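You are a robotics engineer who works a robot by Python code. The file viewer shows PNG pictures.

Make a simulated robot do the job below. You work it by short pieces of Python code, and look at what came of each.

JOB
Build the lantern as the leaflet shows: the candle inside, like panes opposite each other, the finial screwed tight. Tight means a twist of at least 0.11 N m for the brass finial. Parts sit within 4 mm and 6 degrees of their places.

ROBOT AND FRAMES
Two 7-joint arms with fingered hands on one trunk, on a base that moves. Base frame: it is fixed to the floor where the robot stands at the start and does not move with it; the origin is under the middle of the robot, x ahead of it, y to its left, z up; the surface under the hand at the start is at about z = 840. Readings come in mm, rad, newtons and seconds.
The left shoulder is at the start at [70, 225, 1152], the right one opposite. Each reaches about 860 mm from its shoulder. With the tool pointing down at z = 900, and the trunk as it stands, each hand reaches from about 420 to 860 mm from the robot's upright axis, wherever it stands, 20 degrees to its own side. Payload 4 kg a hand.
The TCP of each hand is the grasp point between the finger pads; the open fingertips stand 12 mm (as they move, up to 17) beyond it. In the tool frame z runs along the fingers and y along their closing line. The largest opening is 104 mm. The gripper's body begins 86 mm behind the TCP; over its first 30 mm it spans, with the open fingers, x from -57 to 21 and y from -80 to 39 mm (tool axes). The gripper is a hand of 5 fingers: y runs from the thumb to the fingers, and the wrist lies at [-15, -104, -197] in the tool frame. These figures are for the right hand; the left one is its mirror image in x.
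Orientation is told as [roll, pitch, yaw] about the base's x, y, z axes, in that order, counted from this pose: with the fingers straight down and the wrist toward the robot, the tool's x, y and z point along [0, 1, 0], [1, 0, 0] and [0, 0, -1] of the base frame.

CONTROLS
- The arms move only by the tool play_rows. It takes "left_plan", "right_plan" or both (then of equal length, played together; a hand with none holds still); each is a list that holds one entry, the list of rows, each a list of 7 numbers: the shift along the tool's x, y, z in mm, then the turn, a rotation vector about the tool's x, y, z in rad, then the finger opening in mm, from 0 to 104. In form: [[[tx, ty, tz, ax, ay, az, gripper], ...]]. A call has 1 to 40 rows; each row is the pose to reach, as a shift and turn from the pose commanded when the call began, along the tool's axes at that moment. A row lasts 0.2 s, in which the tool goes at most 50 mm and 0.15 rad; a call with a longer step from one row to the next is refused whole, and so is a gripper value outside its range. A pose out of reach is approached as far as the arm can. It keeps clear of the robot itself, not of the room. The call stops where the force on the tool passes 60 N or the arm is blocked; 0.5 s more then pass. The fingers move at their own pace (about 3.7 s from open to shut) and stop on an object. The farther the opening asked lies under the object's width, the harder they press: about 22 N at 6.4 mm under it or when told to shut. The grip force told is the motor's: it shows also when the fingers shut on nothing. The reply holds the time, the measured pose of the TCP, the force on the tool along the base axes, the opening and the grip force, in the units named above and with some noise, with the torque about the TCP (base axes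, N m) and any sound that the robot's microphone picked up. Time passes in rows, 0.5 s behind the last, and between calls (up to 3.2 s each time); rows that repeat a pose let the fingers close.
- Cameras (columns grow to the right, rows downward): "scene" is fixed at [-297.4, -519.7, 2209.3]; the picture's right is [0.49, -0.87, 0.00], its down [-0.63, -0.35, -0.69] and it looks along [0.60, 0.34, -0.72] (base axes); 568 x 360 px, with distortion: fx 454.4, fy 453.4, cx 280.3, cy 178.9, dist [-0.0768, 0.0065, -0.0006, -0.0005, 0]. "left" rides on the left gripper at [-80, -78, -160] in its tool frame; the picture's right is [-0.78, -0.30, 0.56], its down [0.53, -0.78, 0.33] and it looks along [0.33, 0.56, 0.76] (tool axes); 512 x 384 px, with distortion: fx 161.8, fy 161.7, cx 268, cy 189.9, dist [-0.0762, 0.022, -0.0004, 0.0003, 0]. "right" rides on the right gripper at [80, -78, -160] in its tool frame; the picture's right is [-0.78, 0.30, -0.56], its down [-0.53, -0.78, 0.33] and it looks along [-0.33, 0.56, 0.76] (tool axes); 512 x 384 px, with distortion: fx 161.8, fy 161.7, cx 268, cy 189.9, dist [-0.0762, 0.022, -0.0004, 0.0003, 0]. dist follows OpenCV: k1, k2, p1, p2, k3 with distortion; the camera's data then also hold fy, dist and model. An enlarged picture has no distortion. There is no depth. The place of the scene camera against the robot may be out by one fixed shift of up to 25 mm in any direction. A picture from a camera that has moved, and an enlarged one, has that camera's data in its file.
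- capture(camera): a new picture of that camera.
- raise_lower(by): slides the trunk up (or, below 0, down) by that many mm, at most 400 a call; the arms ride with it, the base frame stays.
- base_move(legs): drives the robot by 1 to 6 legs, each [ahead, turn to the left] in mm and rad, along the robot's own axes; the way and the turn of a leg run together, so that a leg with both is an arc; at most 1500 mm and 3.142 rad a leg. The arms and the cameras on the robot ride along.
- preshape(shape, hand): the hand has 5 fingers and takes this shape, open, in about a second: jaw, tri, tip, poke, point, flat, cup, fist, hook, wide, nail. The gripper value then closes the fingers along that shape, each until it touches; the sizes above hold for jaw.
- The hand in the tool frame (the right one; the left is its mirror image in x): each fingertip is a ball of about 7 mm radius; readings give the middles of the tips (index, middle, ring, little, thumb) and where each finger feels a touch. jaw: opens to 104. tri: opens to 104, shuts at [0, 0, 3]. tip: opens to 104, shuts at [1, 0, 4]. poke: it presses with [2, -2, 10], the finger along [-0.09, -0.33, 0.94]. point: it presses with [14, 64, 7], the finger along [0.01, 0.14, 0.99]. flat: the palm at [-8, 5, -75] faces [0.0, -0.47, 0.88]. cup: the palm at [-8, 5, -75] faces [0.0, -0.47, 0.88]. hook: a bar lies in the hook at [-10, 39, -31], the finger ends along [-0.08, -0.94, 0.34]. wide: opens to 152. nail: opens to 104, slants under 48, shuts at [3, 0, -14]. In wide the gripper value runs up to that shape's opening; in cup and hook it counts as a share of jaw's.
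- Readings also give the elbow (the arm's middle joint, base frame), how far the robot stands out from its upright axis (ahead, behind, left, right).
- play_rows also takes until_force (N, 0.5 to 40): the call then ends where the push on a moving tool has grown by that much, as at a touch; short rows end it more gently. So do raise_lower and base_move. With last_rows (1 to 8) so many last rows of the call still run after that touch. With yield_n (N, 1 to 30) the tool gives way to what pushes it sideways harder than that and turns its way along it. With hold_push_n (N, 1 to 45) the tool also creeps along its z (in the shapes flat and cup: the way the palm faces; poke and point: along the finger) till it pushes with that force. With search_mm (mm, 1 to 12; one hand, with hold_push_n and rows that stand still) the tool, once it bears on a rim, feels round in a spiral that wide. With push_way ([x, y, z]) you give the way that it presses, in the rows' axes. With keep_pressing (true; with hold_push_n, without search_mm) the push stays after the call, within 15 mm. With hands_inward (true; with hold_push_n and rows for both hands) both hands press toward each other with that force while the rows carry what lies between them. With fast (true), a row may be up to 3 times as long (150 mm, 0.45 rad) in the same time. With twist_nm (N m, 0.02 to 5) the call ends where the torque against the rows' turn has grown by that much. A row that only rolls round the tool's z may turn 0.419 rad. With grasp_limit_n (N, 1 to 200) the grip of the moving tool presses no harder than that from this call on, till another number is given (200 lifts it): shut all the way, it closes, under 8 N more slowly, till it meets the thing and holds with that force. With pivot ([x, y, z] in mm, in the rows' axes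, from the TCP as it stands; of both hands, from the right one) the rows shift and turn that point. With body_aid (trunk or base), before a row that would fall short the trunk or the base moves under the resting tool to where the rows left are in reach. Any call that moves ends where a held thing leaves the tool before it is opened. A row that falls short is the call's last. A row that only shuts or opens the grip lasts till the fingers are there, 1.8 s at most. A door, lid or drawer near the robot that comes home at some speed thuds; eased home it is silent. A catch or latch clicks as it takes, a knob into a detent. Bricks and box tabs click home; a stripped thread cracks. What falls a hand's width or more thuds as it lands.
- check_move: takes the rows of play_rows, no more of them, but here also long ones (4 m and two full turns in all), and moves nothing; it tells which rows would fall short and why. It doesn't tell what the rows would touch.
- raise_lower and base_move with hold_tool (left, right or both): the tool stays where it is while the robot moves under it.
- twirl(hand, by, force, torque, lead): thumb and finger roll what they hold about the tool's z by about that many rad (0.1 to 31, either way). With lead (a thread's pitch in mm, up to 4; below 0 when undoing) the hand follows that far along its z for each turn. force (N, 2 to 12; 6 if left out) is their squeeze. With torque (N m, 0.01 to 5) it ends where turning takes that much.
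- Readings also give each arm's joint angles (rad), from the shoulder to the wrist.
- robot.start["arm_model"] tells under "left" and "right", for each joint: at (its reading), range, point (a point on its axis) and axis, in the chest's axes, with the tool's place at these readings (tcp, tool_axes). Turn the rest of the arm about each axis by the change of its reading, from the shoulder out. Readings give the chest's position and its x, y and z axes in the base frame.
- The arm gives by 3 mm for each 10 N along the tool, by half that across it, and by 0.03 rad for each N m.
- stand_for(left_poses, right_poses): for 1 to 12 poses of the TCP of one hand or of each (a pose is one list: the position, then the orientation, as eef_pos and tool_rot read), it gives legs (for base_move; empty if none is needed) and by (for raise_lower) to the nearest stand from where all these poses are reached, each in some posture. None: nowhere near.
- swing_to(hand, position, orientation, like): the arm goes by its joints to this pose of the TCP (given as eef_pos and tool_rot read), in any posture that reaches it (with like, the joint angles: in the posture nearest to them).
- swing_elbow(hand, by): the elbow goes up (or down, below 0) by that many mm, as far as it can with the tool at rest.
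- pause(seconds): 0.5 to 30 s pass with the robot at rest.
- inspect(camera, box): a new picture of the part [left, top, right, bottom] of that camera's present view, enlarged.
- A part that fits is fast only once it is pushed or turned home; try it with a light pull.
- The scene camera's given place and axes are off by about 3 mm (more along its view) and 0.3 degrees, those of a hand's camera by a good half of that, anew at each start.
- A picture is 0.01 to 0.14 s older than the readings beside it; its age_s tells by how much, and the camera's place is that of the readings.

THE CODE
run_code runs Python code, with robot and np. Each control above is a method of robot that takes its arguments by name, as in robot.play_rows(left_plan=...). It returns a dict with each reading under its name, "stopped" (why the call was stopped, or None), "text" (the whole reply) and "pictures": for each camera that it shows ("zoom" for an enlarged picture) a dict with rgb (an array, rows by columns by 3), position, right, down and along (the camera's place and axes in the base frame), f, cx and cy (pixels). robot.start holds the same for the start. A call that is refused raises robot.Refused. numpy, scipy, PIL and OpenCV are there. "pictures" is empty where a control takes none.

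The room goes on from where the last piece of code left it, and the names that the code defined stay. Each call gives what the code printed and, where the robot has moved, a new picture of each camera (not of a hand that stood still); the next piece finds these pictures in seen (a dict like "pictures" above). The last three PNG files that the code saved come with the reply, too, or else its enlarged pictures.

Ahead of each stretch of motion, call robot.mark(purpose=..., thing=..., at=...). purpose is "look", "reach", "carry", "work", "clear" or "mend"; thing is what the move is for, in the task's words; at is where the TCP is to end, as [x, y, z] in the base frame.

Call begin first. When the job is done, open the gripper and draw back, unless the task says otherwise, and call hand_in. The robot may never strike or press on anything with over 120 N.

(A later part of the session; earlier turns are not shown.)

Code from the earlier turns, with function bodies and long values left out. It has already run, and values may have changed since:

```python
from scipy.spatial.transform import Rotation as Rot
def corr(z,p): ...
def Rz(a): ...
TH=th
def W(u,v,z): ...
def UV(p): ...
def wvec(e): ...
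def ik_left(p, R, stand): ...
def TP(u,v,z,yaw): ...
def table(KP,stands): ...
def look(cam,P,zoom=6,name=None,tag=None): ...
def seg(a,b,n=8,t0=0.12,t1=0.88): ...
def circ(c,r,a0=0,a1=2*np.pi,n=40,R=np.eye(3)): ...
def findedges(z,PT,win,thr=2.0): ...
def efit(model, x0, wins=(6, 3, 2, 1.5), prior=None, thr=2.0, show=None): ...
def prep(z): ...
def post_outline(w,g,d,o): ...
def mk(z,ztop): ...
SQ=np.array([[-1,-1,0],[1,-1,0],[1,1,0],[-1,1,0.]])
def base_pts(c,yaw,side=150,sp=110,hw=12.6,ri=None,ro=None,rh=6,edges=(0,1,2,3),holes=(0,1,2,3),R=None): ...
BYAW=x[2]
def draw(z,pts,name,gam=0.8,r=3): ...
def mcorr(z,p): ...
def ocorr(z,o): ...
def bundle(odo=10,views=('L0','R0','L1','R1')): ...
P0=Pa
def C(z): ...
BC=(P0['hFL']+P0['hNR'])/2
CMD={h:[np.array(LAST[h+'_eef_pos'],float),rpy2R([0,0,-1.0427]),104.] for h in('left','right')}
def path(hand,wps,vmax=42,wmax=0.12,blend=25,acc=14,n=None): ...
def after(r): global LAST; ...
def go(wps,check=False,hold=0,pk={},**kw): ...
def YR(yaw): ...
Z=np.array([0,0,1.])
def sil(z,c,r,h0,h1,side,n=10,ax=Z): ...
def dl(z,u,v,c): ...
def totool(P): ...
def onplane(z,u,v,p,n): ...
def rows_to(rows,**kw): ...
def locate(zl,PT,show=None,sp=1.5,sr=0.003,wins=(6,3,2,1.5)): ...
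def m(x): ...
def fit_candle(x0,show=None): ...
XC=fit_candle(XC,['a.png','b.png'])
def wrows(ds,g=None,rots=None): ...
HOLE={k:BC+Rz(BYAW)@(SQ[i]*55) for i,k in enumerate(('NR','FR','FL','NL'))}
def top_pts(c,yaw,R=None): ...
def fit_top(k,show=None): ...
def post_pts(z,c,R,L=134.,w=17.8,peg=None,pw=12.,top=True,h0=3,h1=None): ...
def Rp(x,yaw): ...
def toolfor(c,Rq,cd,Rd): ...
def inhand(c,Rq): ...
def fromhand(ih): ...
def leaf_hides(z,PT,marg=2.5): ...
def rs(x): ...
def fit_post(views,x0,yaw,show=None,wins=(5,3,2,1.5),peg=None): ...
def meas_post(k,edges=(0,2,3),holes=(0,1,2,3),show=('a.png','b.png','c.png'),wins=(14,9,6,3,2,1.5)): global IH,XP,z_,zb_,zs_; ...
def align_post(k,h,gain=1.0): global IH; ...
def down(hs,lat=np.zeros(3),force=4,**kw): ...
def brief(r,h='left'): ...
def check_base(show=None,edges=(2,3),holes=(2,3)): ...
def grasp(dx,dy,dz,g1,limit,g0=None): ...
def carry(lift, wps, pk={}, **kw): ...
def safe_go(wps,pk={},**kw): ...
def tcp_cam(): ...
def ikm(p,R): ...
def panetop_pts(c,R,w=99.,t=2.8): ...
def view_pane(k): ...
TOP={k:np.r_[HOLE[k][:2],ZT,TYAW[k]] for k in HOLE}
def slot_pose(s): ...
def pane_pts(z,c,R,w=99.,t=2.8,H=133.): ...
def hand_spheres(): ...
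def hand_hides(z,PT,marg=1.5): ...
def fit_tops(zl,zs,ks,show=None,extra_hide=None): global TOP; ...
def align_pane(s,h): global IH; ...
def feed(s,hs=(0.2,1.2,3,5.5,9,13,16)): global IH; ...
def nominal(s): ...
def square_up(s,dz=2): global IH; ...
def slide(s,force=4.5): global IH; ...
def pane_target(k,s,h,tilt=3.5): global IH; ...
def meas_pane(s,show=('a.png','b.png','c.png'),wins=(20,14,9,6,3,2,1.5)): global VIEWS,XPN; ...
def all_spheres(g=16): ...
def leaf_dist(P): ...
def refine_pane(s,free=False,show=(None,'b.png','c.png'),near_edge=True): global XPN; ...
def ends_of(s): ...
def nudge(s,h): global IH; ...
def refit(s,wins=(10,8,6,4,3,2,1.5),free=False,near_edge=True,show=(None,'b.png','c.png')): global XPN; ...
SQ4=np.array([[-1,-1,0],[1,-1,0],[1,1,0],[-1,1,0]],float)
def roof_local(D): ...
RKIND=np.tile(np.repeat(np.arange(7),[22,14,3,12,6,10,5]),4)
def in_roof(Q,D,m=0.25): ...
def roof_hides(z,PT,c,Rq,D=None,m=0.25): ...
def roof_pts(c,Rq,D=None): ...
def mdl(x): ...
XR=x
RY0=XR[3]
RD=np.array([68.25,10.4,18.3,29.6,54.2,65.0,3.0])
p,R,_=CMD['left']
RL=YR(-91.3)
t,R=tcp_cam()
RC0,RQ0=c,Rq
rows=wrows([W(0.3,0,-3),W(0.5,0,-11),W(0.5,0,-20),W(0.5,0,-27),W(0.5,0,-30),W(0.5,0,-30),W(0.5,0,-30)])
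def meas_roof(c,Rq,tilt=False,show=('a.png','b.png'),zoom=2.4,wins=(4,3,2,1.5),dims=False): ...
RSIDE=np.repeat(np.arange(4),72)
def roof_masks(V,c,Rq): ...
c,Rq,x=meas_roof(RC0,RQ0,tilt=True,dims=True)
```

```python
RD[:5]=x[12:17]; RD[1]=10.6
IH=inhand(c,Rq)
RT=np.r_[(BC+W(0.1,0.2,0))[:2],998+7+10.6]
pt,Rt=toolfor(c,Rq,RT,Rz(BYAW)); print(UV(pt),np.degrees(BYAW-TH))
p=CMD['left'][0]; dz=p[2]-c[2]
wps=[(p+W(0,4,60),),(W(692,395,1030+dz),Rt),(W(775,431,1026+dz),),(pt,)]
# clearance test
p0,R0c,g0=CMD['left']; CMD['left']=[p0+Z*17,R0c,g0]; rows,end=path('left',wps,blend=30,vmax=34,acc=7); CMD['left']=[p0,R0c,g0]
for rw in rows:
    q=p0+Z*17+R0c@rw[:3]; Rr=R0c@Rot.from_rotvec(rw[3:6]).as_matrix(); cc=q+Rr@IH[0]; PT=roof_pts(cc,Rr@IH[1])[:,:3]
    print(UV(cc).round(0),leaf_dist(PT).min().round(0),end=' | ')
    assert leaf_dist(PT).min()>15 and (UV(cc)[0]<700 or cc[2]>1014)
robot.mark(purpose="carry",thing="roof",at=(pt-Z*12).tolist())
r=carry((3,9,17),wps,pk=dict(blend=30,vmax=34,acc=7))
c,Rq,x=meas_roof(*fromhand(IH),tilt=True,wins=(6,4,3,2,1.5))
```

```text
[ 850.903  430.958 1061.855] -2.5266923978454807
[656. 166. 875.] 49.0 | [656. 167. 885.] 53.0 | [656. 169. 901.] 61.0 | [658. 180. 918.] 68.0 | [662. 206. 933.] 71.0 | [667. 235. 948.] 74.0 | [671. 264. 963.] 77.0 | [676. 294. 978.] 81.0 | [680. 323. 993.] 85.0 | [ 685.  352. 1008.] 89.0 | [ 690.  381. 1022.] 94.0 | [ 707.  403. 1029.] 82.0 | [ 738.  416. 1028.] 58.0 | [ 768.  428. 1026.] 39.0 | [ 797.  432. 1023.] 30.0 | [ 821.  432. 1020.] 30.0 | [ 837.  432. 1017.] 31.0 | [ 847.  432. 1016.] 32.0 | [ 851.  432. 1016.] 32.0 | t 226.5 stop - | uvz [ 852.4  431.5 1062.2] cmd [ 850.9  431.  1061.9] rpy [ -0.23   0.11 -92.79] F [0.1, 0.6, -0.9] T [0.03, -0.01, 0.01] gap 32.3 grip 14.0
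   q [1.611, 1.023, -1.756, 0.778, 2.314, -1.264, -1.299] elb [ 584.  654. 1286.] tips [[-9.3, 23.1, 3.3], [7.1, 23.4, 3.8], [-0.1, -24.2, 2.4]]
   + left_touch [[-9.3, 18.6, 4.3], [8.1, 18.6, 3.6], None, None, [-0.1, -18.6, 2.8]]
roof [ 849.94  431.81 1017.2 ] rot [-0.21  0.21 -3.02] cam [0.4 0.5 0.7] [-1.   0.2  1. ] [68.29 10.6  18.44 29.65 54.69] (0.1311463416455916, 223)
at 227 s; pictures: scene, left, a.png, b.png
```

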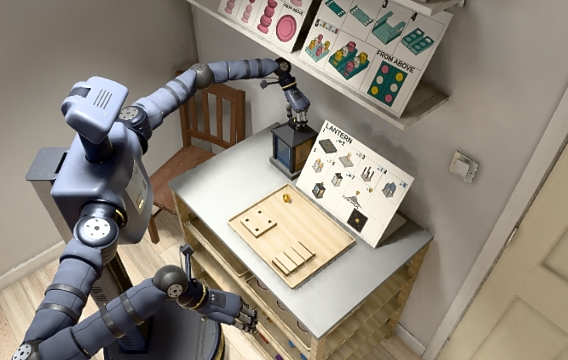

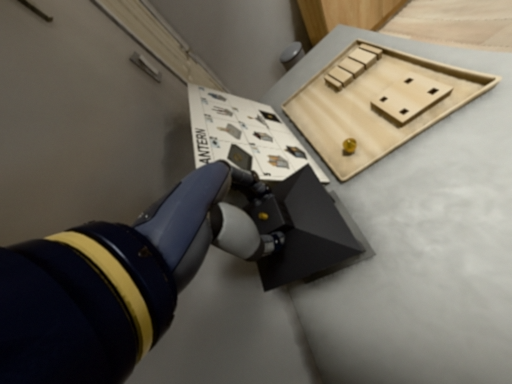

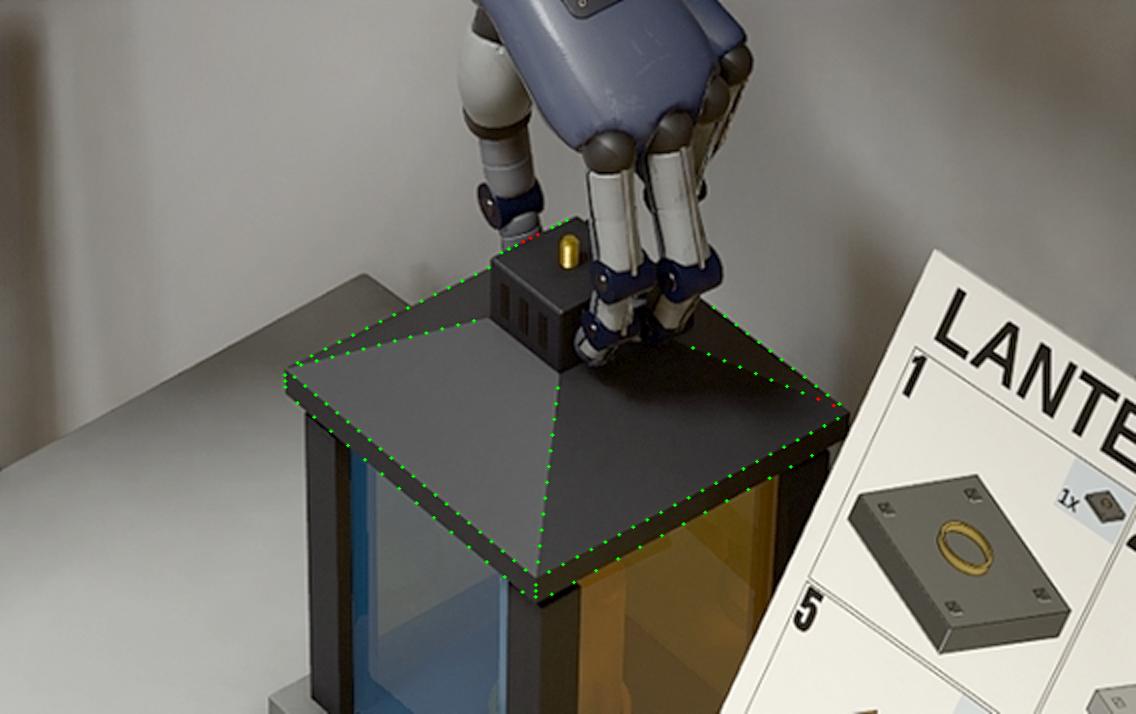

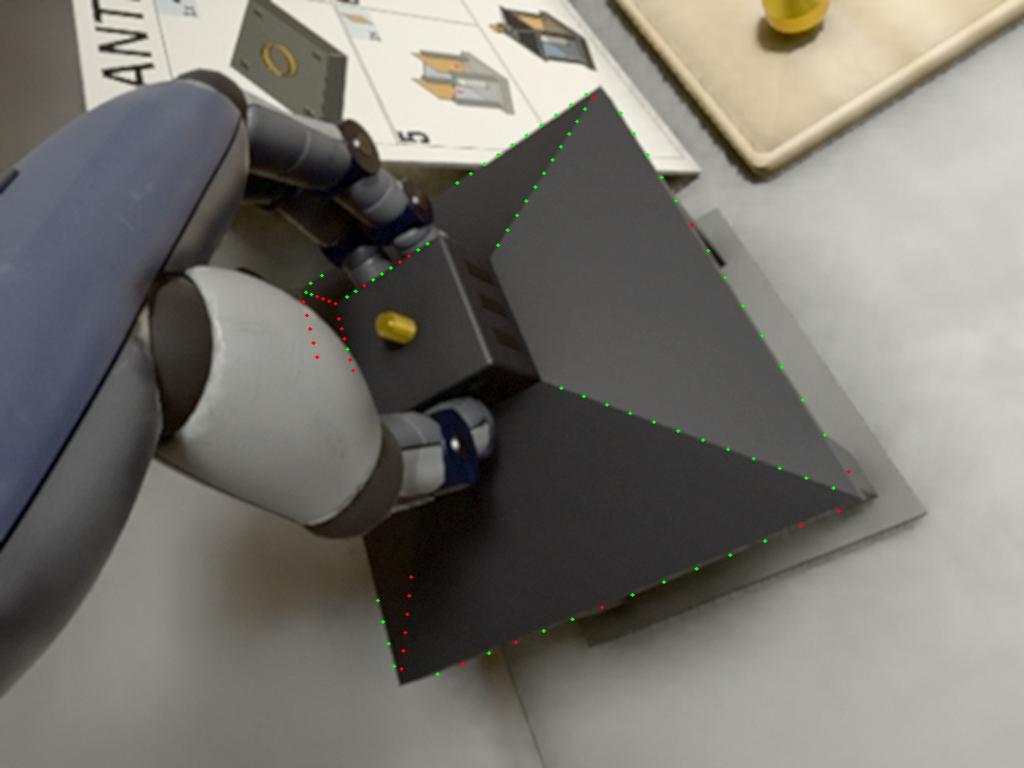

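```python
def roof_on(c,Rq,show=('a.png','b.png','c.png'),wins=(4,3,2,1.5),dims=False):
    zs=C(prep(look('scene',c-Z*5,6))); zl=C(prep(look('left',c+Z*0,2.4))); z2=C(prep(look('left',c+Rq@[-55,30,-10],4.5)))
    V=[zs,zl,z2]; M=roof_masks(V,c,Rq)
    K=BC+(SQ*75)@Rz(BYAW).T
    PB=np.vstack([base_pts(BC,BYAW,edges=(2,3),holes=()),seg(K[0],K[1],4,0.01,0.06),seg(K[2],K[1],4,0.01,0.06)])
    MB=[~roof_hides(v,PB,c,Rq,RD+[1.2,0,0,0,0,0,0])&~hand_hides(v,PB,3) for v in V[1:]]
    for m in M[1:]: m&=~((RSIDE==1)&(RKIND==3))&~((RSIDE==2)&(RKIND==3))
    RR=lambda x:Rot.from_rotvec(x[3:6]).as_matrix()@Rq
    def mdl(x):
        PT=roof_pts(x[:3],RR(x),np.r_[x[12:17],RD[5:]]); return [(zs,PT[M[0]])]+[(corr(v,x[6:12]),np.vstack([PT[m],PB[mb]])) for v,m,mb in zip(V[1:],M[1:],MB)]
    x,sd,q=efit(mdl,np.r_[c,np.zeros(9),RD[:5]],wins=wins,prior=lambda x:np.r_[x[6:9]/1.5*2,x[9:12]/0.003*2,(x[12:]-RD[:5])/(1 if dims else 0.01)],show=show)
    print('roof-BC',UV(x[:3]-BC*[1,1,0]).round(2),'rot',np.degrees(Rot.from_matrix(Rz(-BYAW)@RR(x)).as_rotvec()).round(2),'cam',UV(x[6:9]).round(1),(x[9:12]*1e3).round(1),x[12:].round(2),q,sd[:3].round(2))
    return x[:3],RR(x),x
c,Rq,x=roof_on(c,Rq,show=None); c,Rq,x=roof_on(c,Rq,dims=True)
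# post tops from the scene picture: outer upright edges
def post_scene(show=None,ztop=996):
    zs=C(prep(look('scene',BC+Z*85,6))); out={}; hw=8.9
    for k,cs in (('NR',[(-1,1),(-1,-1),(1,-1)]),('NL',[(-1,1),(-1,-1)]),('FR',[(-1,-1)])):
        def m(x):
            e=np.array(zs['right']); return [(zs,np.vstack([seg(np.r_[HOLE[k][:2],930]+Rz(BYAW)@[a*hw,b*hw,0]+e*x[0]*0.55,np.r_[HOLE[k][:2],ztop]+Rz(BYAW)@[a*hw,b*hw,0]+e*x[0],16,0,0.93) for a,b in cs]))]
        x,sd,q=efit(m,[0.],wins=(4,3,2,1.5)); out[k]=(round(float(x[0]),2),round(float((TOP[k][:3]-HOLE[k])@zs['right']),2))
    print('post top shift along the picture right (now, before)',out,UV(np.array(zs['right'])).round(2))
post_scene(); print({k:UV(TOP[k][:3]-HOLE[k]*[1,1,0]).round(2) for k in TOP}); check_base(None,holes=())
```

```text
roof-BC [   0.49    1.14 1015.88] rot [-0.13  0.09 -0.5 ] cam [ 0.3  1.9 -1.3] [-5.2 -4.7  1.6] [68.29 10.6  18.44 29.65 54.69] (0.13114250007707864, 335) [0.12 0.07 0.12]
roof-BC [   0.48    1.14 1015.95] rot [-0.13  0.09 -0.5 ] cam [ 0.3  1.8 -1.2] [-5.  -4.7  1.2] [68.22 11.09 18.58 29.39 54.65] (0.10560815090420686, 340) [0.13 0.08 0.14]
post top shift along the picture right (now, before) {'NR': (0.13, -0.72), 'NL': (-0.45, -0.3), 'FR': (-0.26, -0.43)} [ 0.76 -0.65 -0.01]
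{'NR': array([  0.46,   0.57, 997.84]), 'FR': array([  0.47,   0.14, 997.84]), 'FL': array([  0.87,   0.48, 997.84]), 'NL': array([  1.08,   0.65, 997.84])}
base shift [-0.41  0.09  0.  ] 0.08 (0.06497832361366009, 47)
at 227 s; pictures: a.png, b.png, c.png
```

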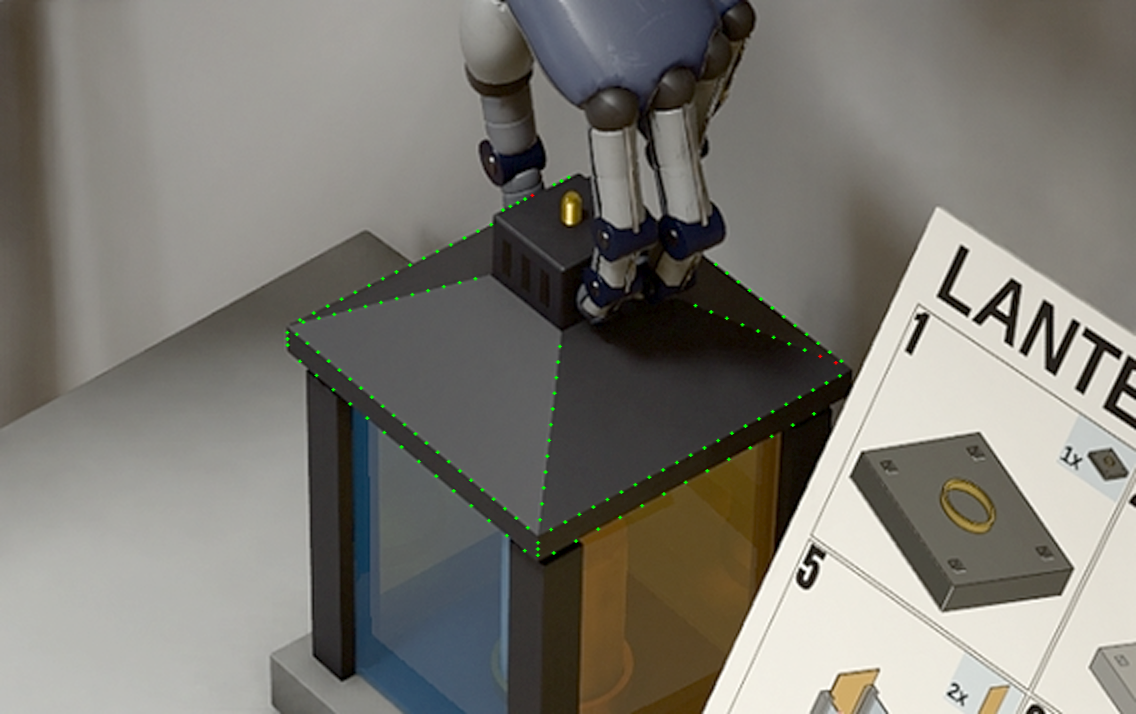

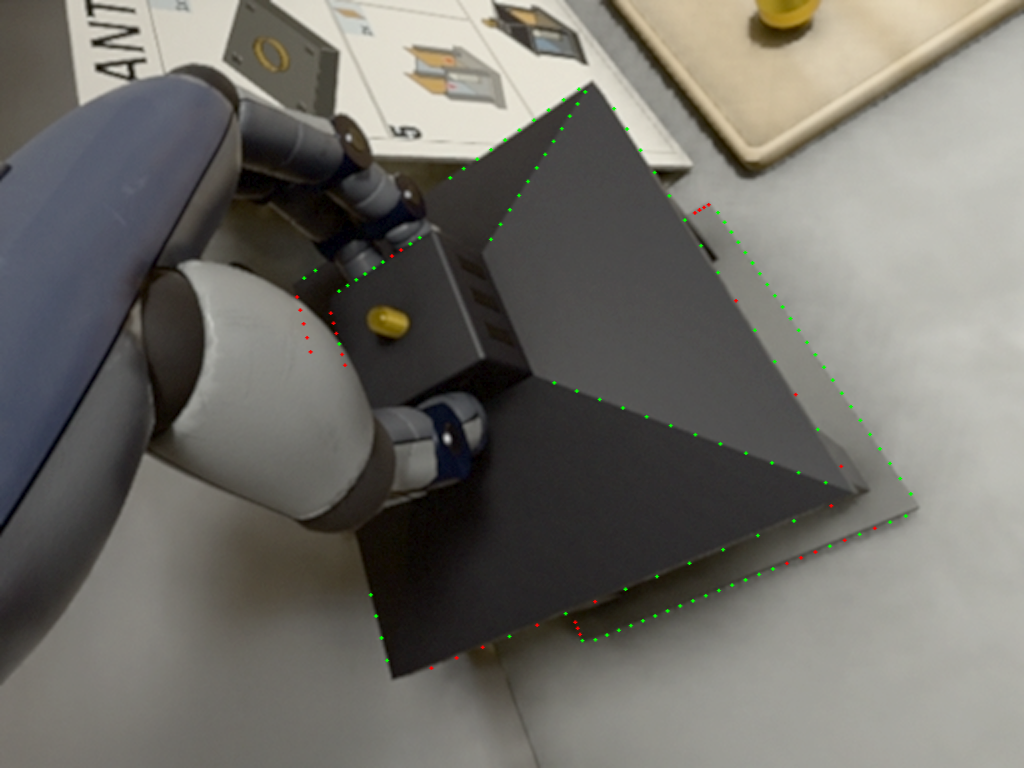

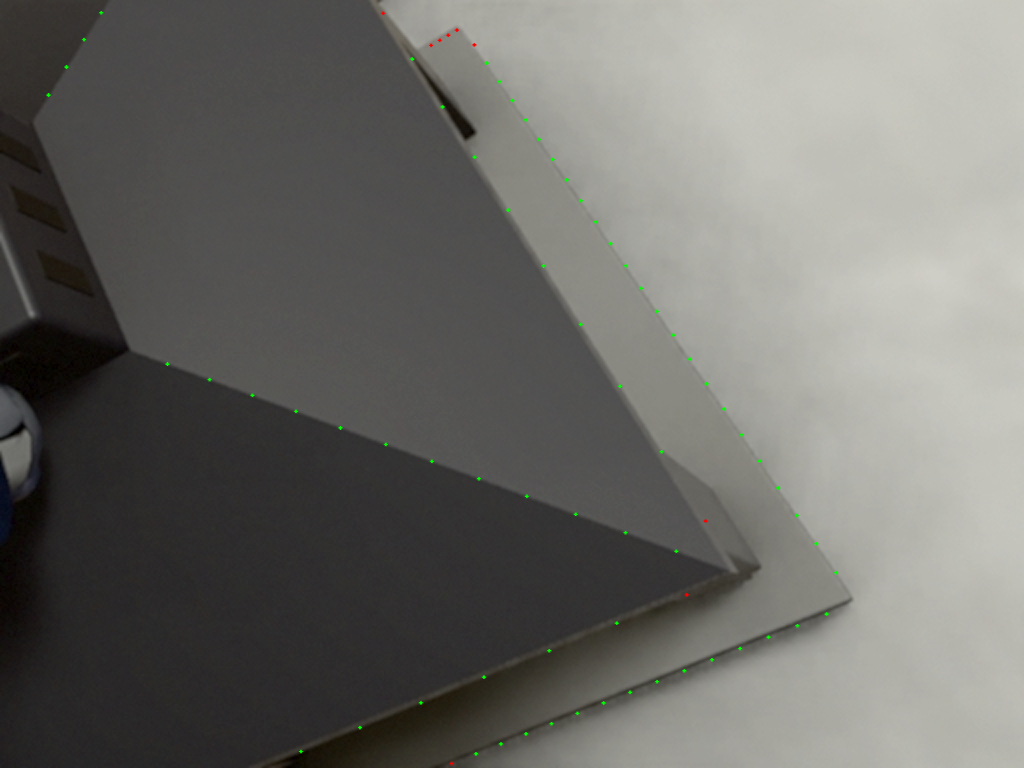

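```python
RD[:5]=x[12:17]; IH=inhand(c,Rq)
RTG=(BC+W(0.45,0.5,0))*[1,1,0]
pt,Rt=toolfor(c,Rq,RTG+Z*(998+11.1+2.0),Rz(BYAW+np.radians(0.05)))
r=go([(pt,Rt)],pk=dict(acc=4))
c,Rq,x=roof_on(*fromhand(IH),show=None); c,Rq,x=roof_on(c,Rq,show=('a.png',None,'c.png')); post_scene(ztop=990)
```

```text
t 227.5 stop - | uvz [ 851.1  429.  1056.7] cmd [ 850.8  430.2 1057. ] rpy [ -0.23   0.11 -92.39] F [-1.2, -0.6, -1.5] T [-0.01, -0.01, 0.01] gap 32.3 grip 13.7
   q [1.599, 1.026, -1.752, 0.791, 2.313, -1.243, -1.29] elb [ 586.  653. 1284.] tips [[-9.3, 23.1, 3.3], [7.1, 23.4, 3.8], [-0.1, -24.2, 2.4]]
   + left_touch [[-10.0, 18.3, 4.5], [8.6, 18.3, 3.5], None, None, [0.3, -19.0, 3.6]]
roof-BC [  -0.67   -0.79 1011.32] rot [-0.21  0.15 -0.03] cam [-2.8  2.1 -1. ] [-11.2  -7.5   1. ] [68.22 11.09 18.58 29.39 54.65] (0.11465381405110986, 318) [0.12 0.07 0.12]
roof-BC [  -0.65   -0.79 1011.32] rot [-0.19  0.15 -0.03] cam [-2.8  2.1 -1. ] [-11.2  -7.4   0.7] [68.22 11.09 18.58 29.39 54.65] (0.11858984482782887, 313) [0.12 0.08 0.13]
post top shift along the picture right (now, before) {'NR': (0.14, -0.72), 'NL': (-0.45, -0.3), 'FR': (0.13, -0.43)} [ 0.76 -0.65 -0.01]
at 227 s; pictures: scene, left, a.png, c.png
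```

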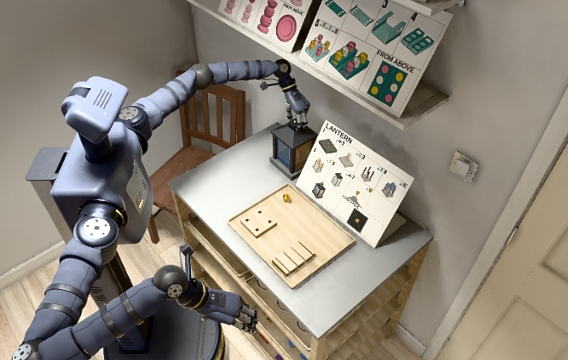

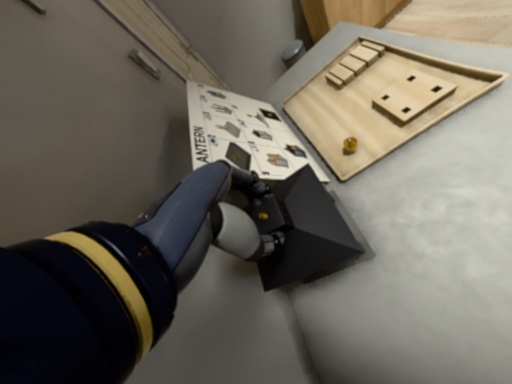

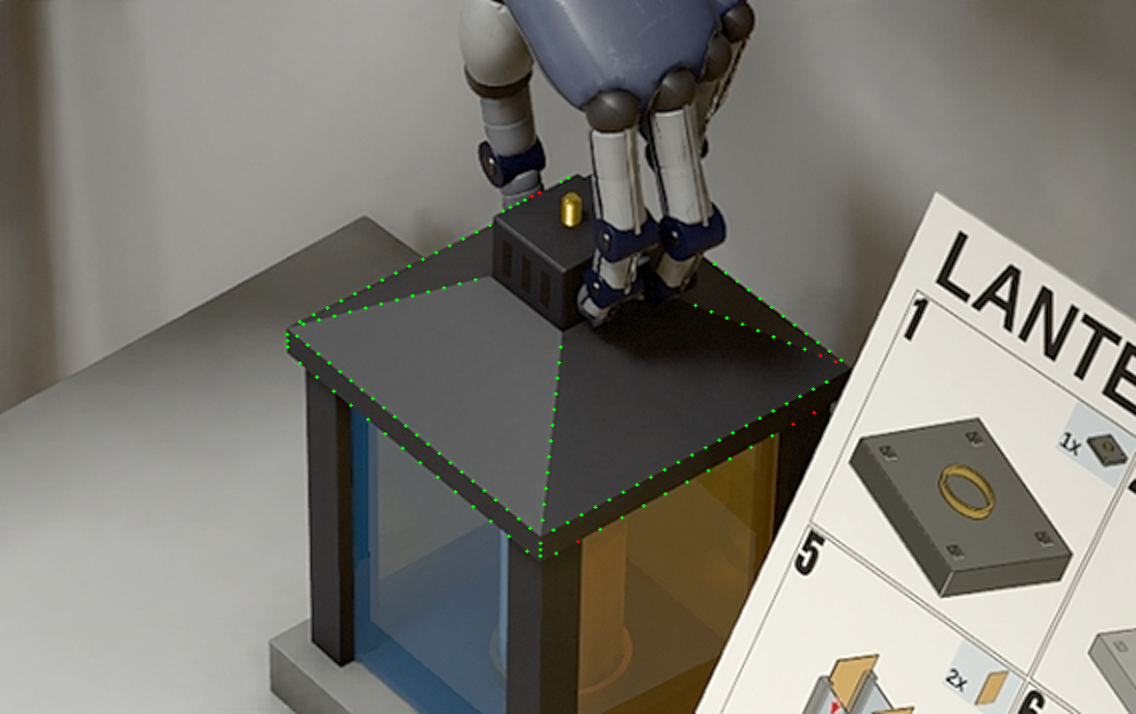

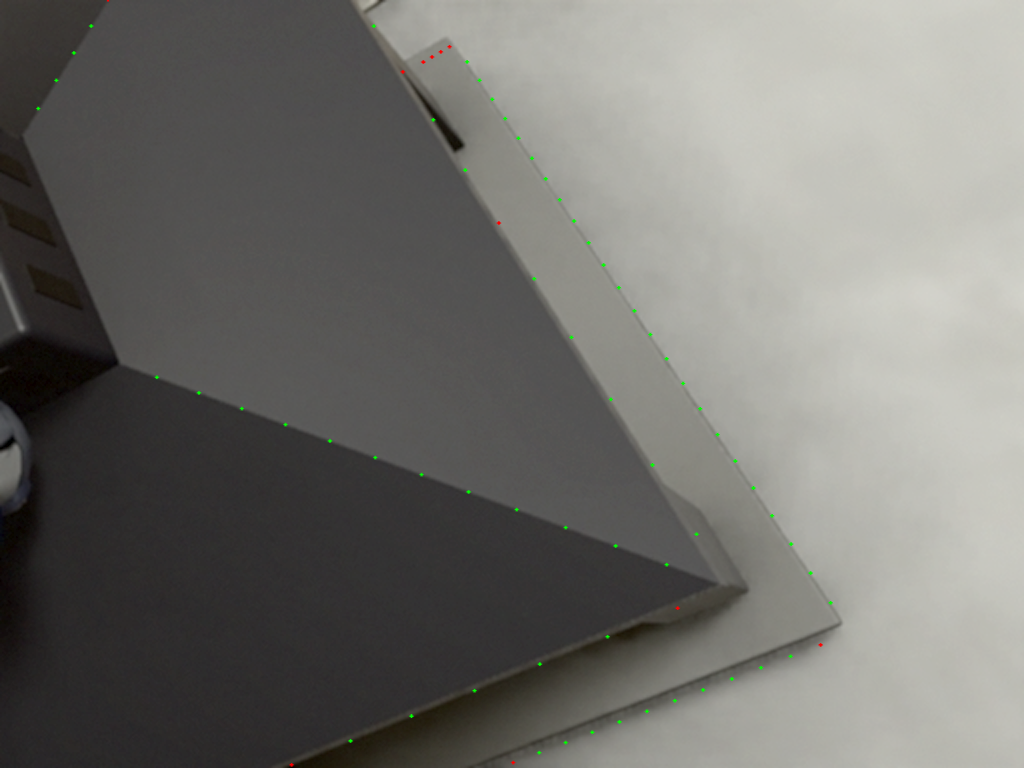

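```python
def roof_on(c,Rq,show=('a.png','b.png','c.png'),wins=(3,2,1.5),xc0=None):
    global XC,VR
    zs=C(prep(look('scene',c-Z*5,6))); zl=C(prep(look('left',c+Z*0,2.4))); z2=C(prep(look('left',c+Rq@[-55,30,-10],4.5)))
    V=VR=[zs,zl,z2]; M=roof_masks(V,c,Rq); Rb=Rz(BYAW)
    K=BC+(SQ*75)@Rb.T
    PB=np.vstack([base_pts(BC,BYAW,edges=(3,),holes=()),base_pts(BC-Z*6,BYAW,edges=(2,),holes=())[12:],seg(K[0],K[1],8,0.01,0.06),seg(K[2],K[1],4,0.01,0.06)])
    MB=[~roof_hides(v,PB,c,Rq,RD+[1.2,0,0,0,0,0,0])&~hand_hides(v,PB,3) for v in V[1:]]
    for m in M[1:]: m&=~((RSIDE==1)&(RKIND==3))&~((RSIDE==2)&(RKIND==3))
    P1=np.vstack([base_pts(BC,BYAW,edges=(3,),holes=()),seg(K[0],K[1],16,0.015,0.06)])
    xc,_,_=efit(lambda x:[(corr(z2,x),P1)],XC,wins=(8,5,3,2),prior=lambda x:np.r_[(x-XC)[:3]/1.0,(x-XC)[3:]/0.001]*3)
    RR=lambda x:Rot.from_rotvec(x[3:6]).as_matrix()@Rq
    def mdl(x):
        PT=roof_pts(x[:3],RR(x)); return [(zs,PT[M[0]])]+[(corr(v,x[6:12]),np.vstack([PT[m],PB[mb]])) for v,m,mb in zip(V[1:],M[1:],MB)]
    x1,_,_=efit(lambda x:mdl(np.r_[x,xc]),np.r_[c,0,0,0],wins=(6,4,3))
    x,sd,q=efit(mdl,np.r_[x1,xc],wins=wins,prior=lambda x:np.r_[(x[6:9]-XC[:3])/1.0*2,(x[9:12]-XC[3:])/0.001*2],show=show)
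    print('roof-BC',UV(x[:3]-BC*[1,1,0]).round(2),'rot',np.degrees(Rot.from_matrix(Rz(-BYAW)@RR(x)).as_rotvec()).round(2),'cam',UV(x[6:9]).round(1),(x[9:12]*1e3).round(1),q,sd[:3].round(2))
    return x[:3],RR(x),x
XC=np.r_[W(0.3,1.8,-1.4),-0.0048,-0.005,0.0008]
c,Rq,x=roof_on(c,Rq)
```

```text
roof-BC [   0.47    0.7  1009.78] rot [-0.04  0.13  0.09] cam [-0.8  2.4 -1.6] [-3.9 -4.5  0.9] (0.1144213328199086, 335) [0.06 0.05 0.07]
at 227 s; pictures: a.png, b.png, c.png
```

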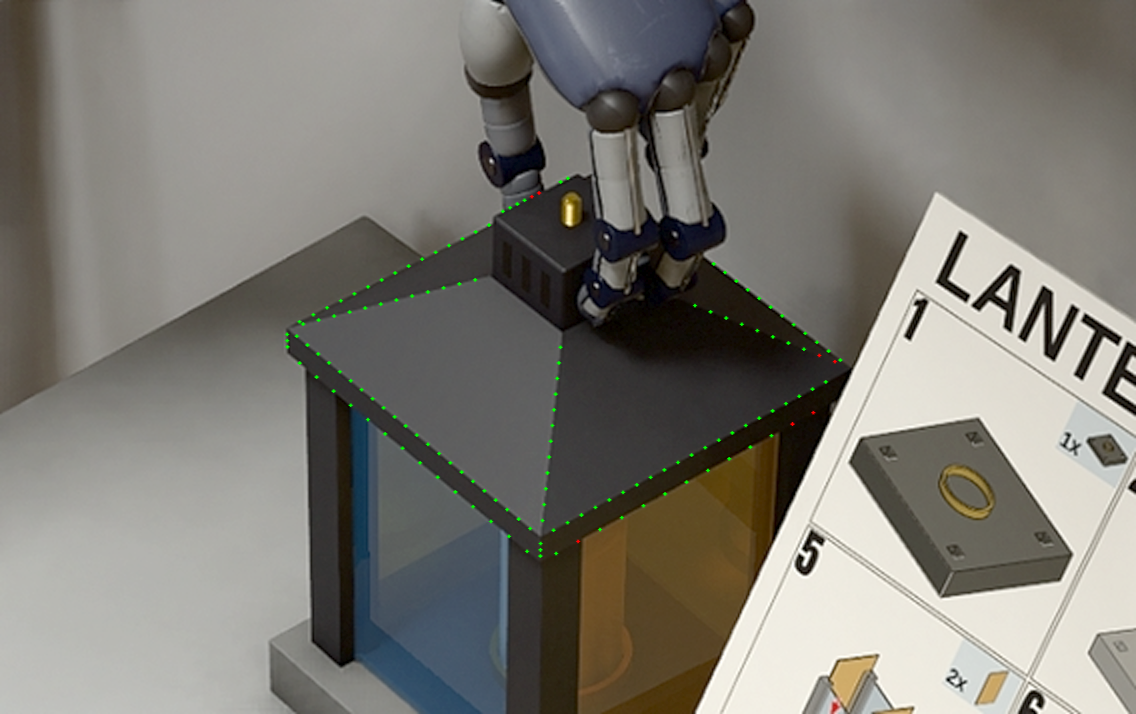

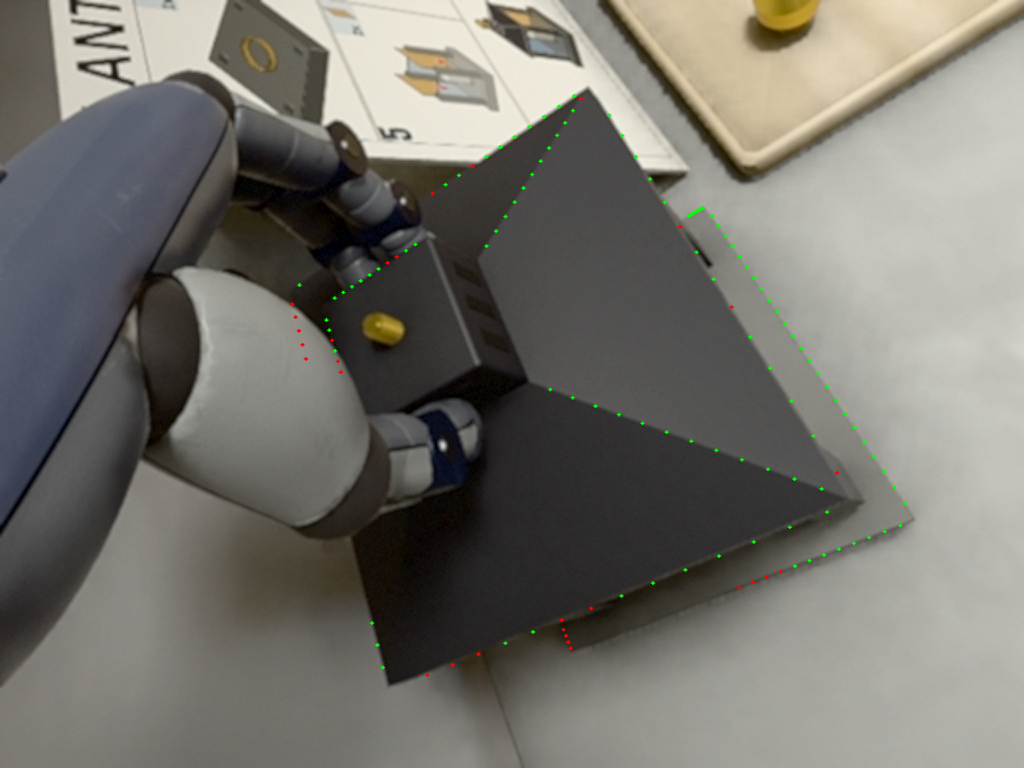

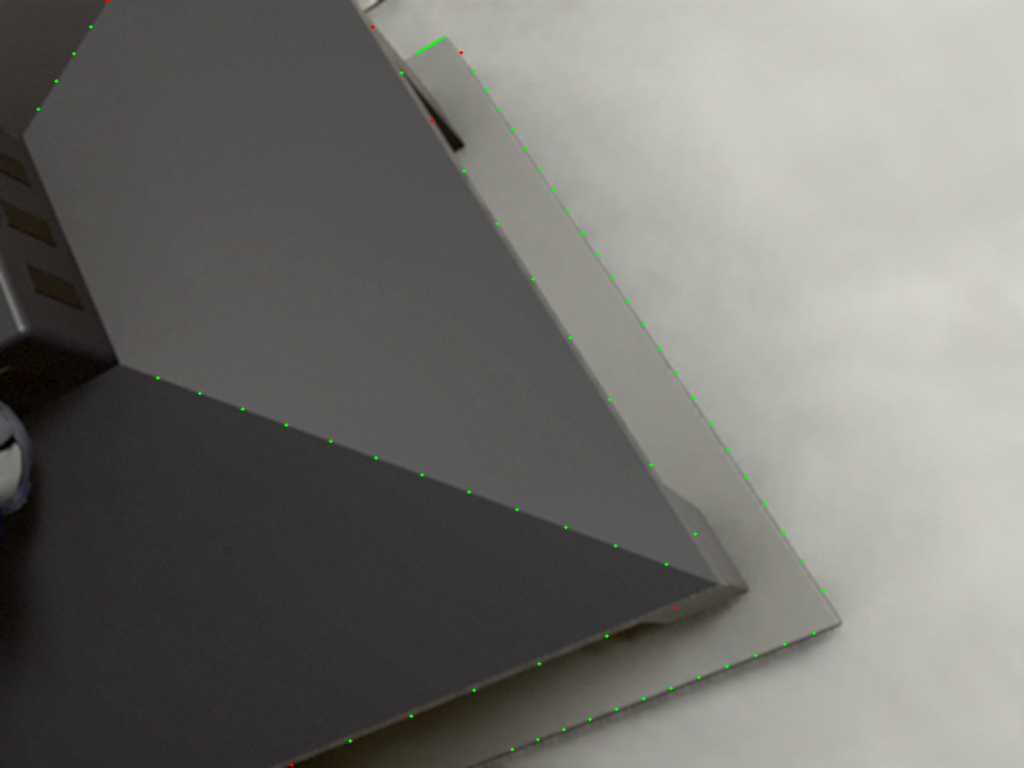

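```python
IH=inhand(c,Rq); zb=c[2]
r=down((0.8,1.8,2.8,3.8,4.8,5.8,6.8,7.8,8.8,10,11.2,12.4,13.6),W(0,-0.1,0),4.5)
c,Rq,x=roof_on(*fromhand(IH),show=None); c,Rq,x=roof_on(c,Rq,show=('a.png',None,'c.png')); print('roof sank',round(zb-c[2],2))
```

```text
t 230.4 stop stopped in row 12 (left hand): the force on the tool changed by as much as was asked; the  | uvz [ 850.4  431.  1047.4] cmd [ 850.8  430.1 1043.4] rpy [ -0.11   0.11 -92.39] F [0.5, 0.5, 0.5] T [-0.03, -0.01, 0.01] gap 32.1 grip 14.2
   q [1.576, 1.025, -1.744, 0.789, 2.314, -1.232, -1.3] elb [ 585.  652. 1279.] tips [[-9.3, 23.1, 3.3], [8.8, 22.7, 3.7], [-0.1, -24.2, 2.4]]
   + left_touch [[-9.4, 18.8, 4.0], [9.7, 18.9, 4.4], None, None, [0.0, -19.8, 2.5]]
went down 9.3
roof-BC [   0.55    0.77 1001.21] rot [ 0.17 -0.    0.9 ] cam [-0.4  2.  -1.4] [-4.3 -4.9 -0. ] (0.11937567537212916, 336) [0.06 0.05 0.07]
roof-BC [   0.54    0.75 1001.22] rot [ 0.17 -0.01  0.9 ] cam [-0.4  2.  -1.4] [-4.3 -5.   0. ] (0.12433926722643907, 340) [0.06 0.05 0.07]
roof sank 8.56
at 230 s; pictures: scene, left, a.png, c.png
```

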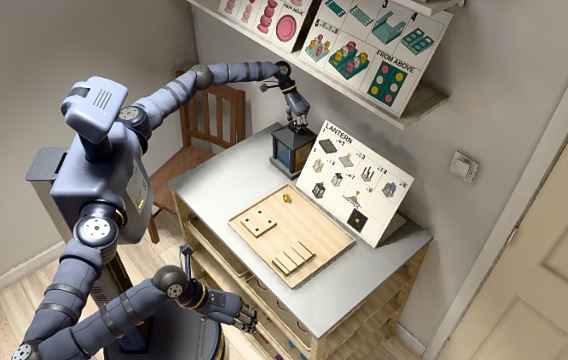

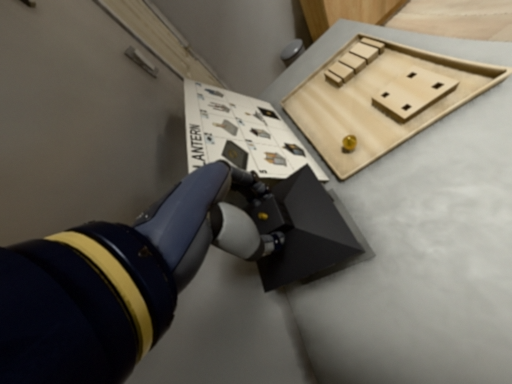

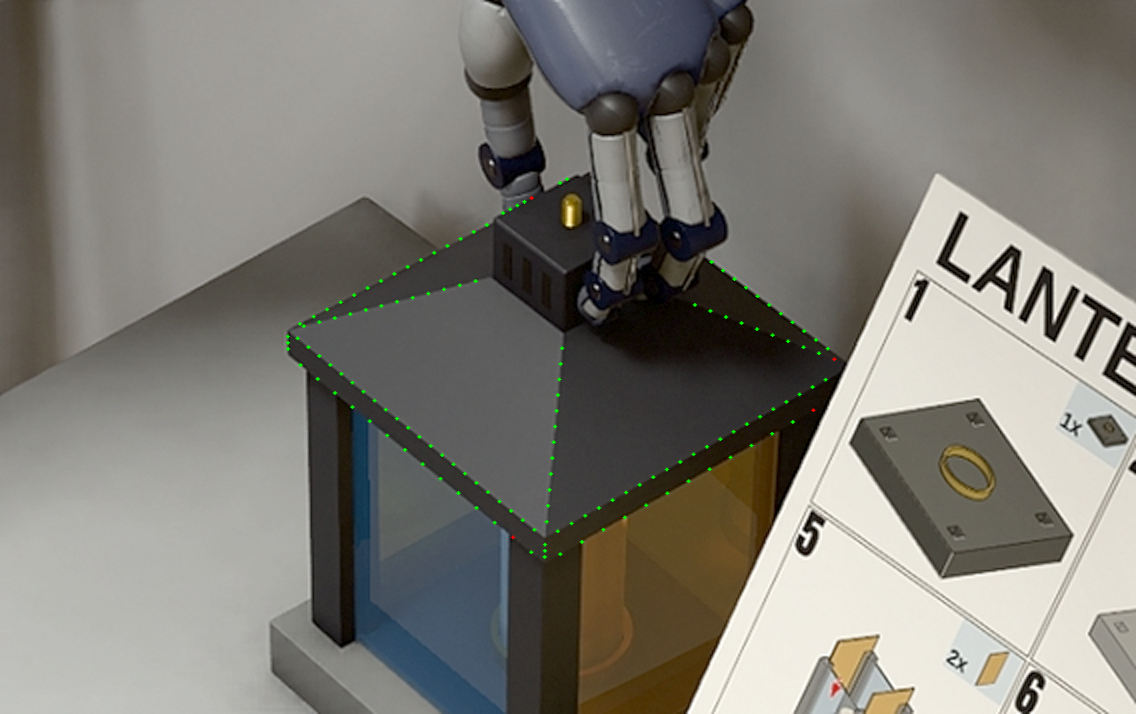

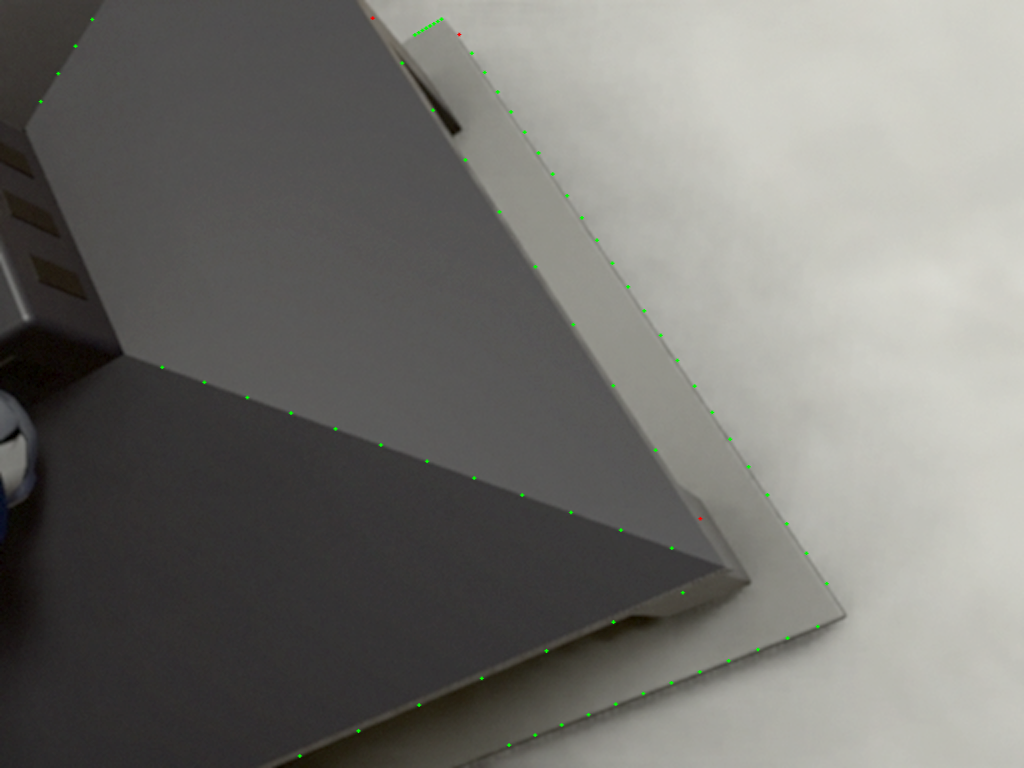

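```python
robot.mark(purpose="work",thing="roof",at=CMD['left'][0].tolist())
zb=c[2]
r=down((1,2,3,4,5,6,7),W(0,0,0),10)
print(r['text'][-700:])
c,Rq,x=roof_on(c,Rq,show=('a.png',None,None)); print('roof sank',round(zb-c[2],2))
```

```text
t 232.0 stop - | uvz [ 850.9  429.6 1048.3] cmd [ 850.8  430.1 1040.4] rpy [  0.    -0.11 -92.16] F [-0.2, 0.4, 10.4] T [0.02, 0.01, 0.03] gap 32.8 grip 13.7
   q [1.567, 1.023, -1.737, 0.782, 2.318, -1.229, -1.307] elb [ 585.  650. 1276.] tips [[-9.3, 23.1, 3.3], [8.8, 22.7, 3.7], [-0.1, -24.2, 2.4]]
   + left_touch [[-8.6, 19.5, 3.8], [9.2, 17.9, 4.3], None, None, [0.1, -19.4, 3.0]]
went down -0.9
.001, -1.042]
right_contact_force: [-0.1, 0.4, 0.2]
right_torque: [-0.02, -0.02, -0.03]
right_finger_gap: 103.5
right_grip_force: 0.1
right_shape: jaw
right_fingertips: [[5.9, 57.2, 3.2], [-11.3, 59.5, 4.3], [-27.8, 59.4, 0.6], [-42.9, 56.6, -18.4], [0.1, -59.3, 1.4]]
right_joint angles: [1.216, 1.737, -0.929, 2.286, 1.445, -1.215, 0.625]
right_elbow: [-247.9, 75.6, 1306.8]
left joints allow a turn about the tool's z of: [0.349, -3.316]
trunk travel left (down, up): [-777.0, 163.0]
robot x, y, heading: [207.0, 390.4, -1.044]
stands out: [667.0, 270.0, 652.0, 625.0]
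chest position: [208.9, 390.4, 1281.4]
chest axes: [[0.5049, -0.8632, 0.0011], [0.8632, 0.5049, 0.0009], [-0.0013, 0.0005, 1.0]]
roof-BC [   0.34    0.56 1001.29] rot [ 0.14 -0.04  0.93] cam [-1.3  2.2 -1.9] [-3.9 -4.5  0.5] (0.11424336235547942, 337) [0.06 0.05 0.07]
roof sank -0.07
at 232 s; pictures: scene, a.png
```

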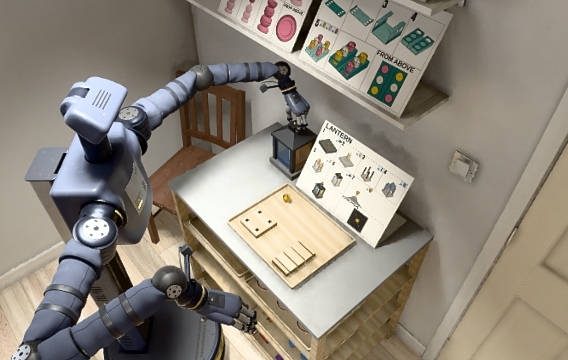

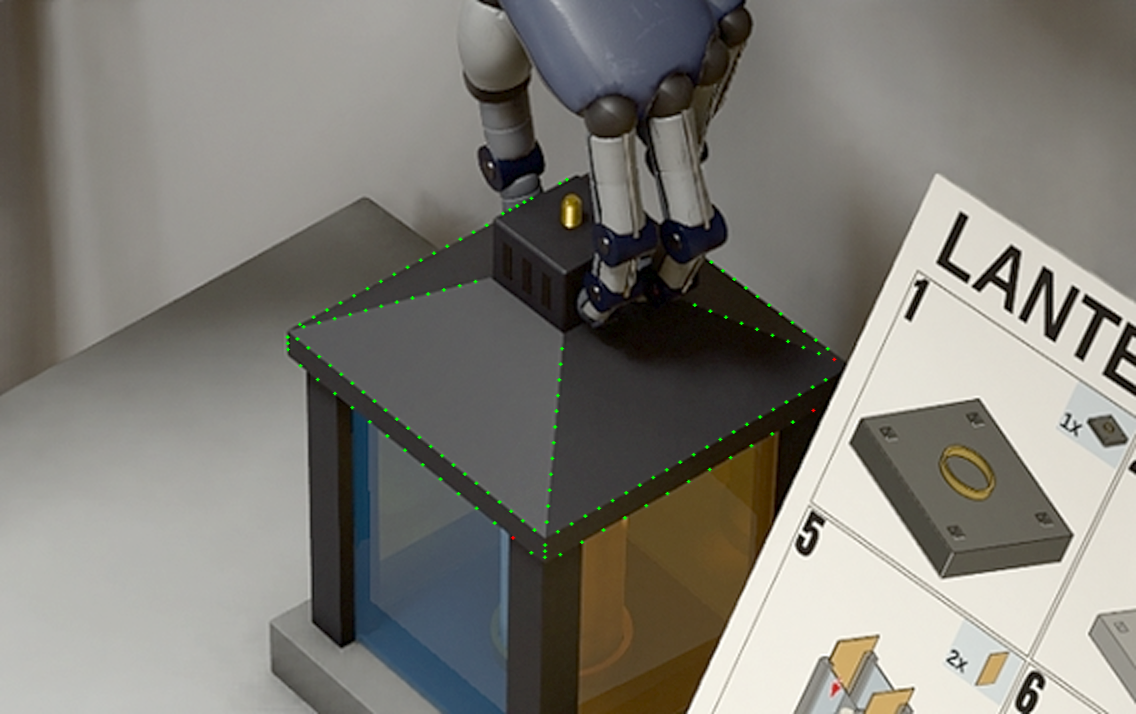

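```python
RCS,RQS=c,Rq
# finial frame: origin at the middle of its foot. dims: stem r, stem h, head r, head top, tip height
FD=np.array([8.5,12.,14.,22.,36.])
def fin_pts(z,c,Rq=np.eye(3),D=None):
    rs,h1,rh,h2,h3=FD if D is None else D; ax=Rq[:,2]; o=Rq.T@(z['position']-c); a=np.arctan2(o[1],o[0]); P=[]
    for s in(-1,1): P+=[sil(z,c,rh,h1+1.2,h2-1.2,s,6,ax),sil(z,c,rs,0.8,h1-0.5,s,12,ax)]
    P+=[circ(c,rs,a-1.4,a+1.5,22,Rq),circ(c+ax*h1,rh,a-1.45,a+1.55,30,Rq),circ(c+ax*h2,rh,a,a+2*np.pi,60,Rq)]
    t=np.clip((o[2]-h3)/np.hypot(o[0],o[1])*rh/(h3-h2),-1,0.999); b=np.arccos(-t)
    for s in(-1,1): P.append(seg(c+ax*h3,c+Rq@[rh*np.cos(a+s*b),rh*np.sin(a+s*b),h2],8,0.25,0.95))
    return np.vstack(P)
def fin_hides(z,PT,c,Rq=np.eye(3),m=0.12):
    rs,h1,rh,h2,h3=FD; o=Rq.T@(z['position']-c); Q=(PT[:,:3]-c)@Rq; d=o-Q; d/=np.linalg.norm(d,axis=1)[:,None]
    S=Q[:,None]+d[:,None]*np.arange(0.4,120,0.4)[None,:,None]; w=np.hypot(S[...,0],S[...,1]); h=S[...,2]
    return (((h>m)&(h<h1+1)&(w<rs-m))|((h>h1+m)&(w<rh-m)&(w<rh*(h3-h)/(h3-h2)-1.5*m))).any(1)
def fin_mask(z,c,Rq=np.eye(3)):
    PT=fin_pts(z,c,Rq); m=~fin_hides(z,PT,c,Rq); o=Rq.T@(z['position']-c)
    if (o[2]-FD[4])/np.hypot(o[0],o[1])*FD[2]/(FD[4]-FD[3])>0.95: m[-16:]=False
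    return m
F0=P0['fin']-Z*35.5
zs=C(prep(look('scene',F0+Z*18,14))); zl=C(prep(look('left',F0+Z*18,10))); V=[zs,zl]
xx=np.r_[F0,FD,x[6:12]]; xc=x[6:12].copy()
for wins in((14,10,8,6,4),(6,4,3,2)):
    M=[fin_mask(v,xx[:3]) for v in V]
    xx,sd,q=efit(lambda x:[(v,fin_pts(v,x[:3],D=x[3:8])[m]) for v,m in zip([zs,corr(zl,x[8:])],M)],xx,wins=wins,thr=1,prior=lambda x:np.r_[(x[8:11]-xc[:3])*3,(x[11:]-xc[3:])/0.002*3,(x[2]-843.2)*10,(x[3:8]-FD)*2],show=['a.png','b.png'])
    FD=xx[3:8].copy(); print(UV(xx[:3]).round(2),FD.round(2),q)
zs=C(prep(look('scene',RCS+Z*60,16))); draw(zs,np.vstack([circ(RCS+Z*RD[4],3,n=12),circ(RCS+Z*(RD[4]+9),3,n=12),circ(RCS+Z*(RD[4]+12),0.1,n=2)]),'c.png',r=1.5)
```

```text
[680.48 288.11 843.09] [ 9.14 14.54 14.92 26.64 36.  ] (0.15340536623429843, 244)
[680.35 287.98 843.06] [ 9.   14.79 14.91 26.89 36.  ] (0.12966390920103424, 242)
at 232 s; pictures: a.png, b.png, c.png
```

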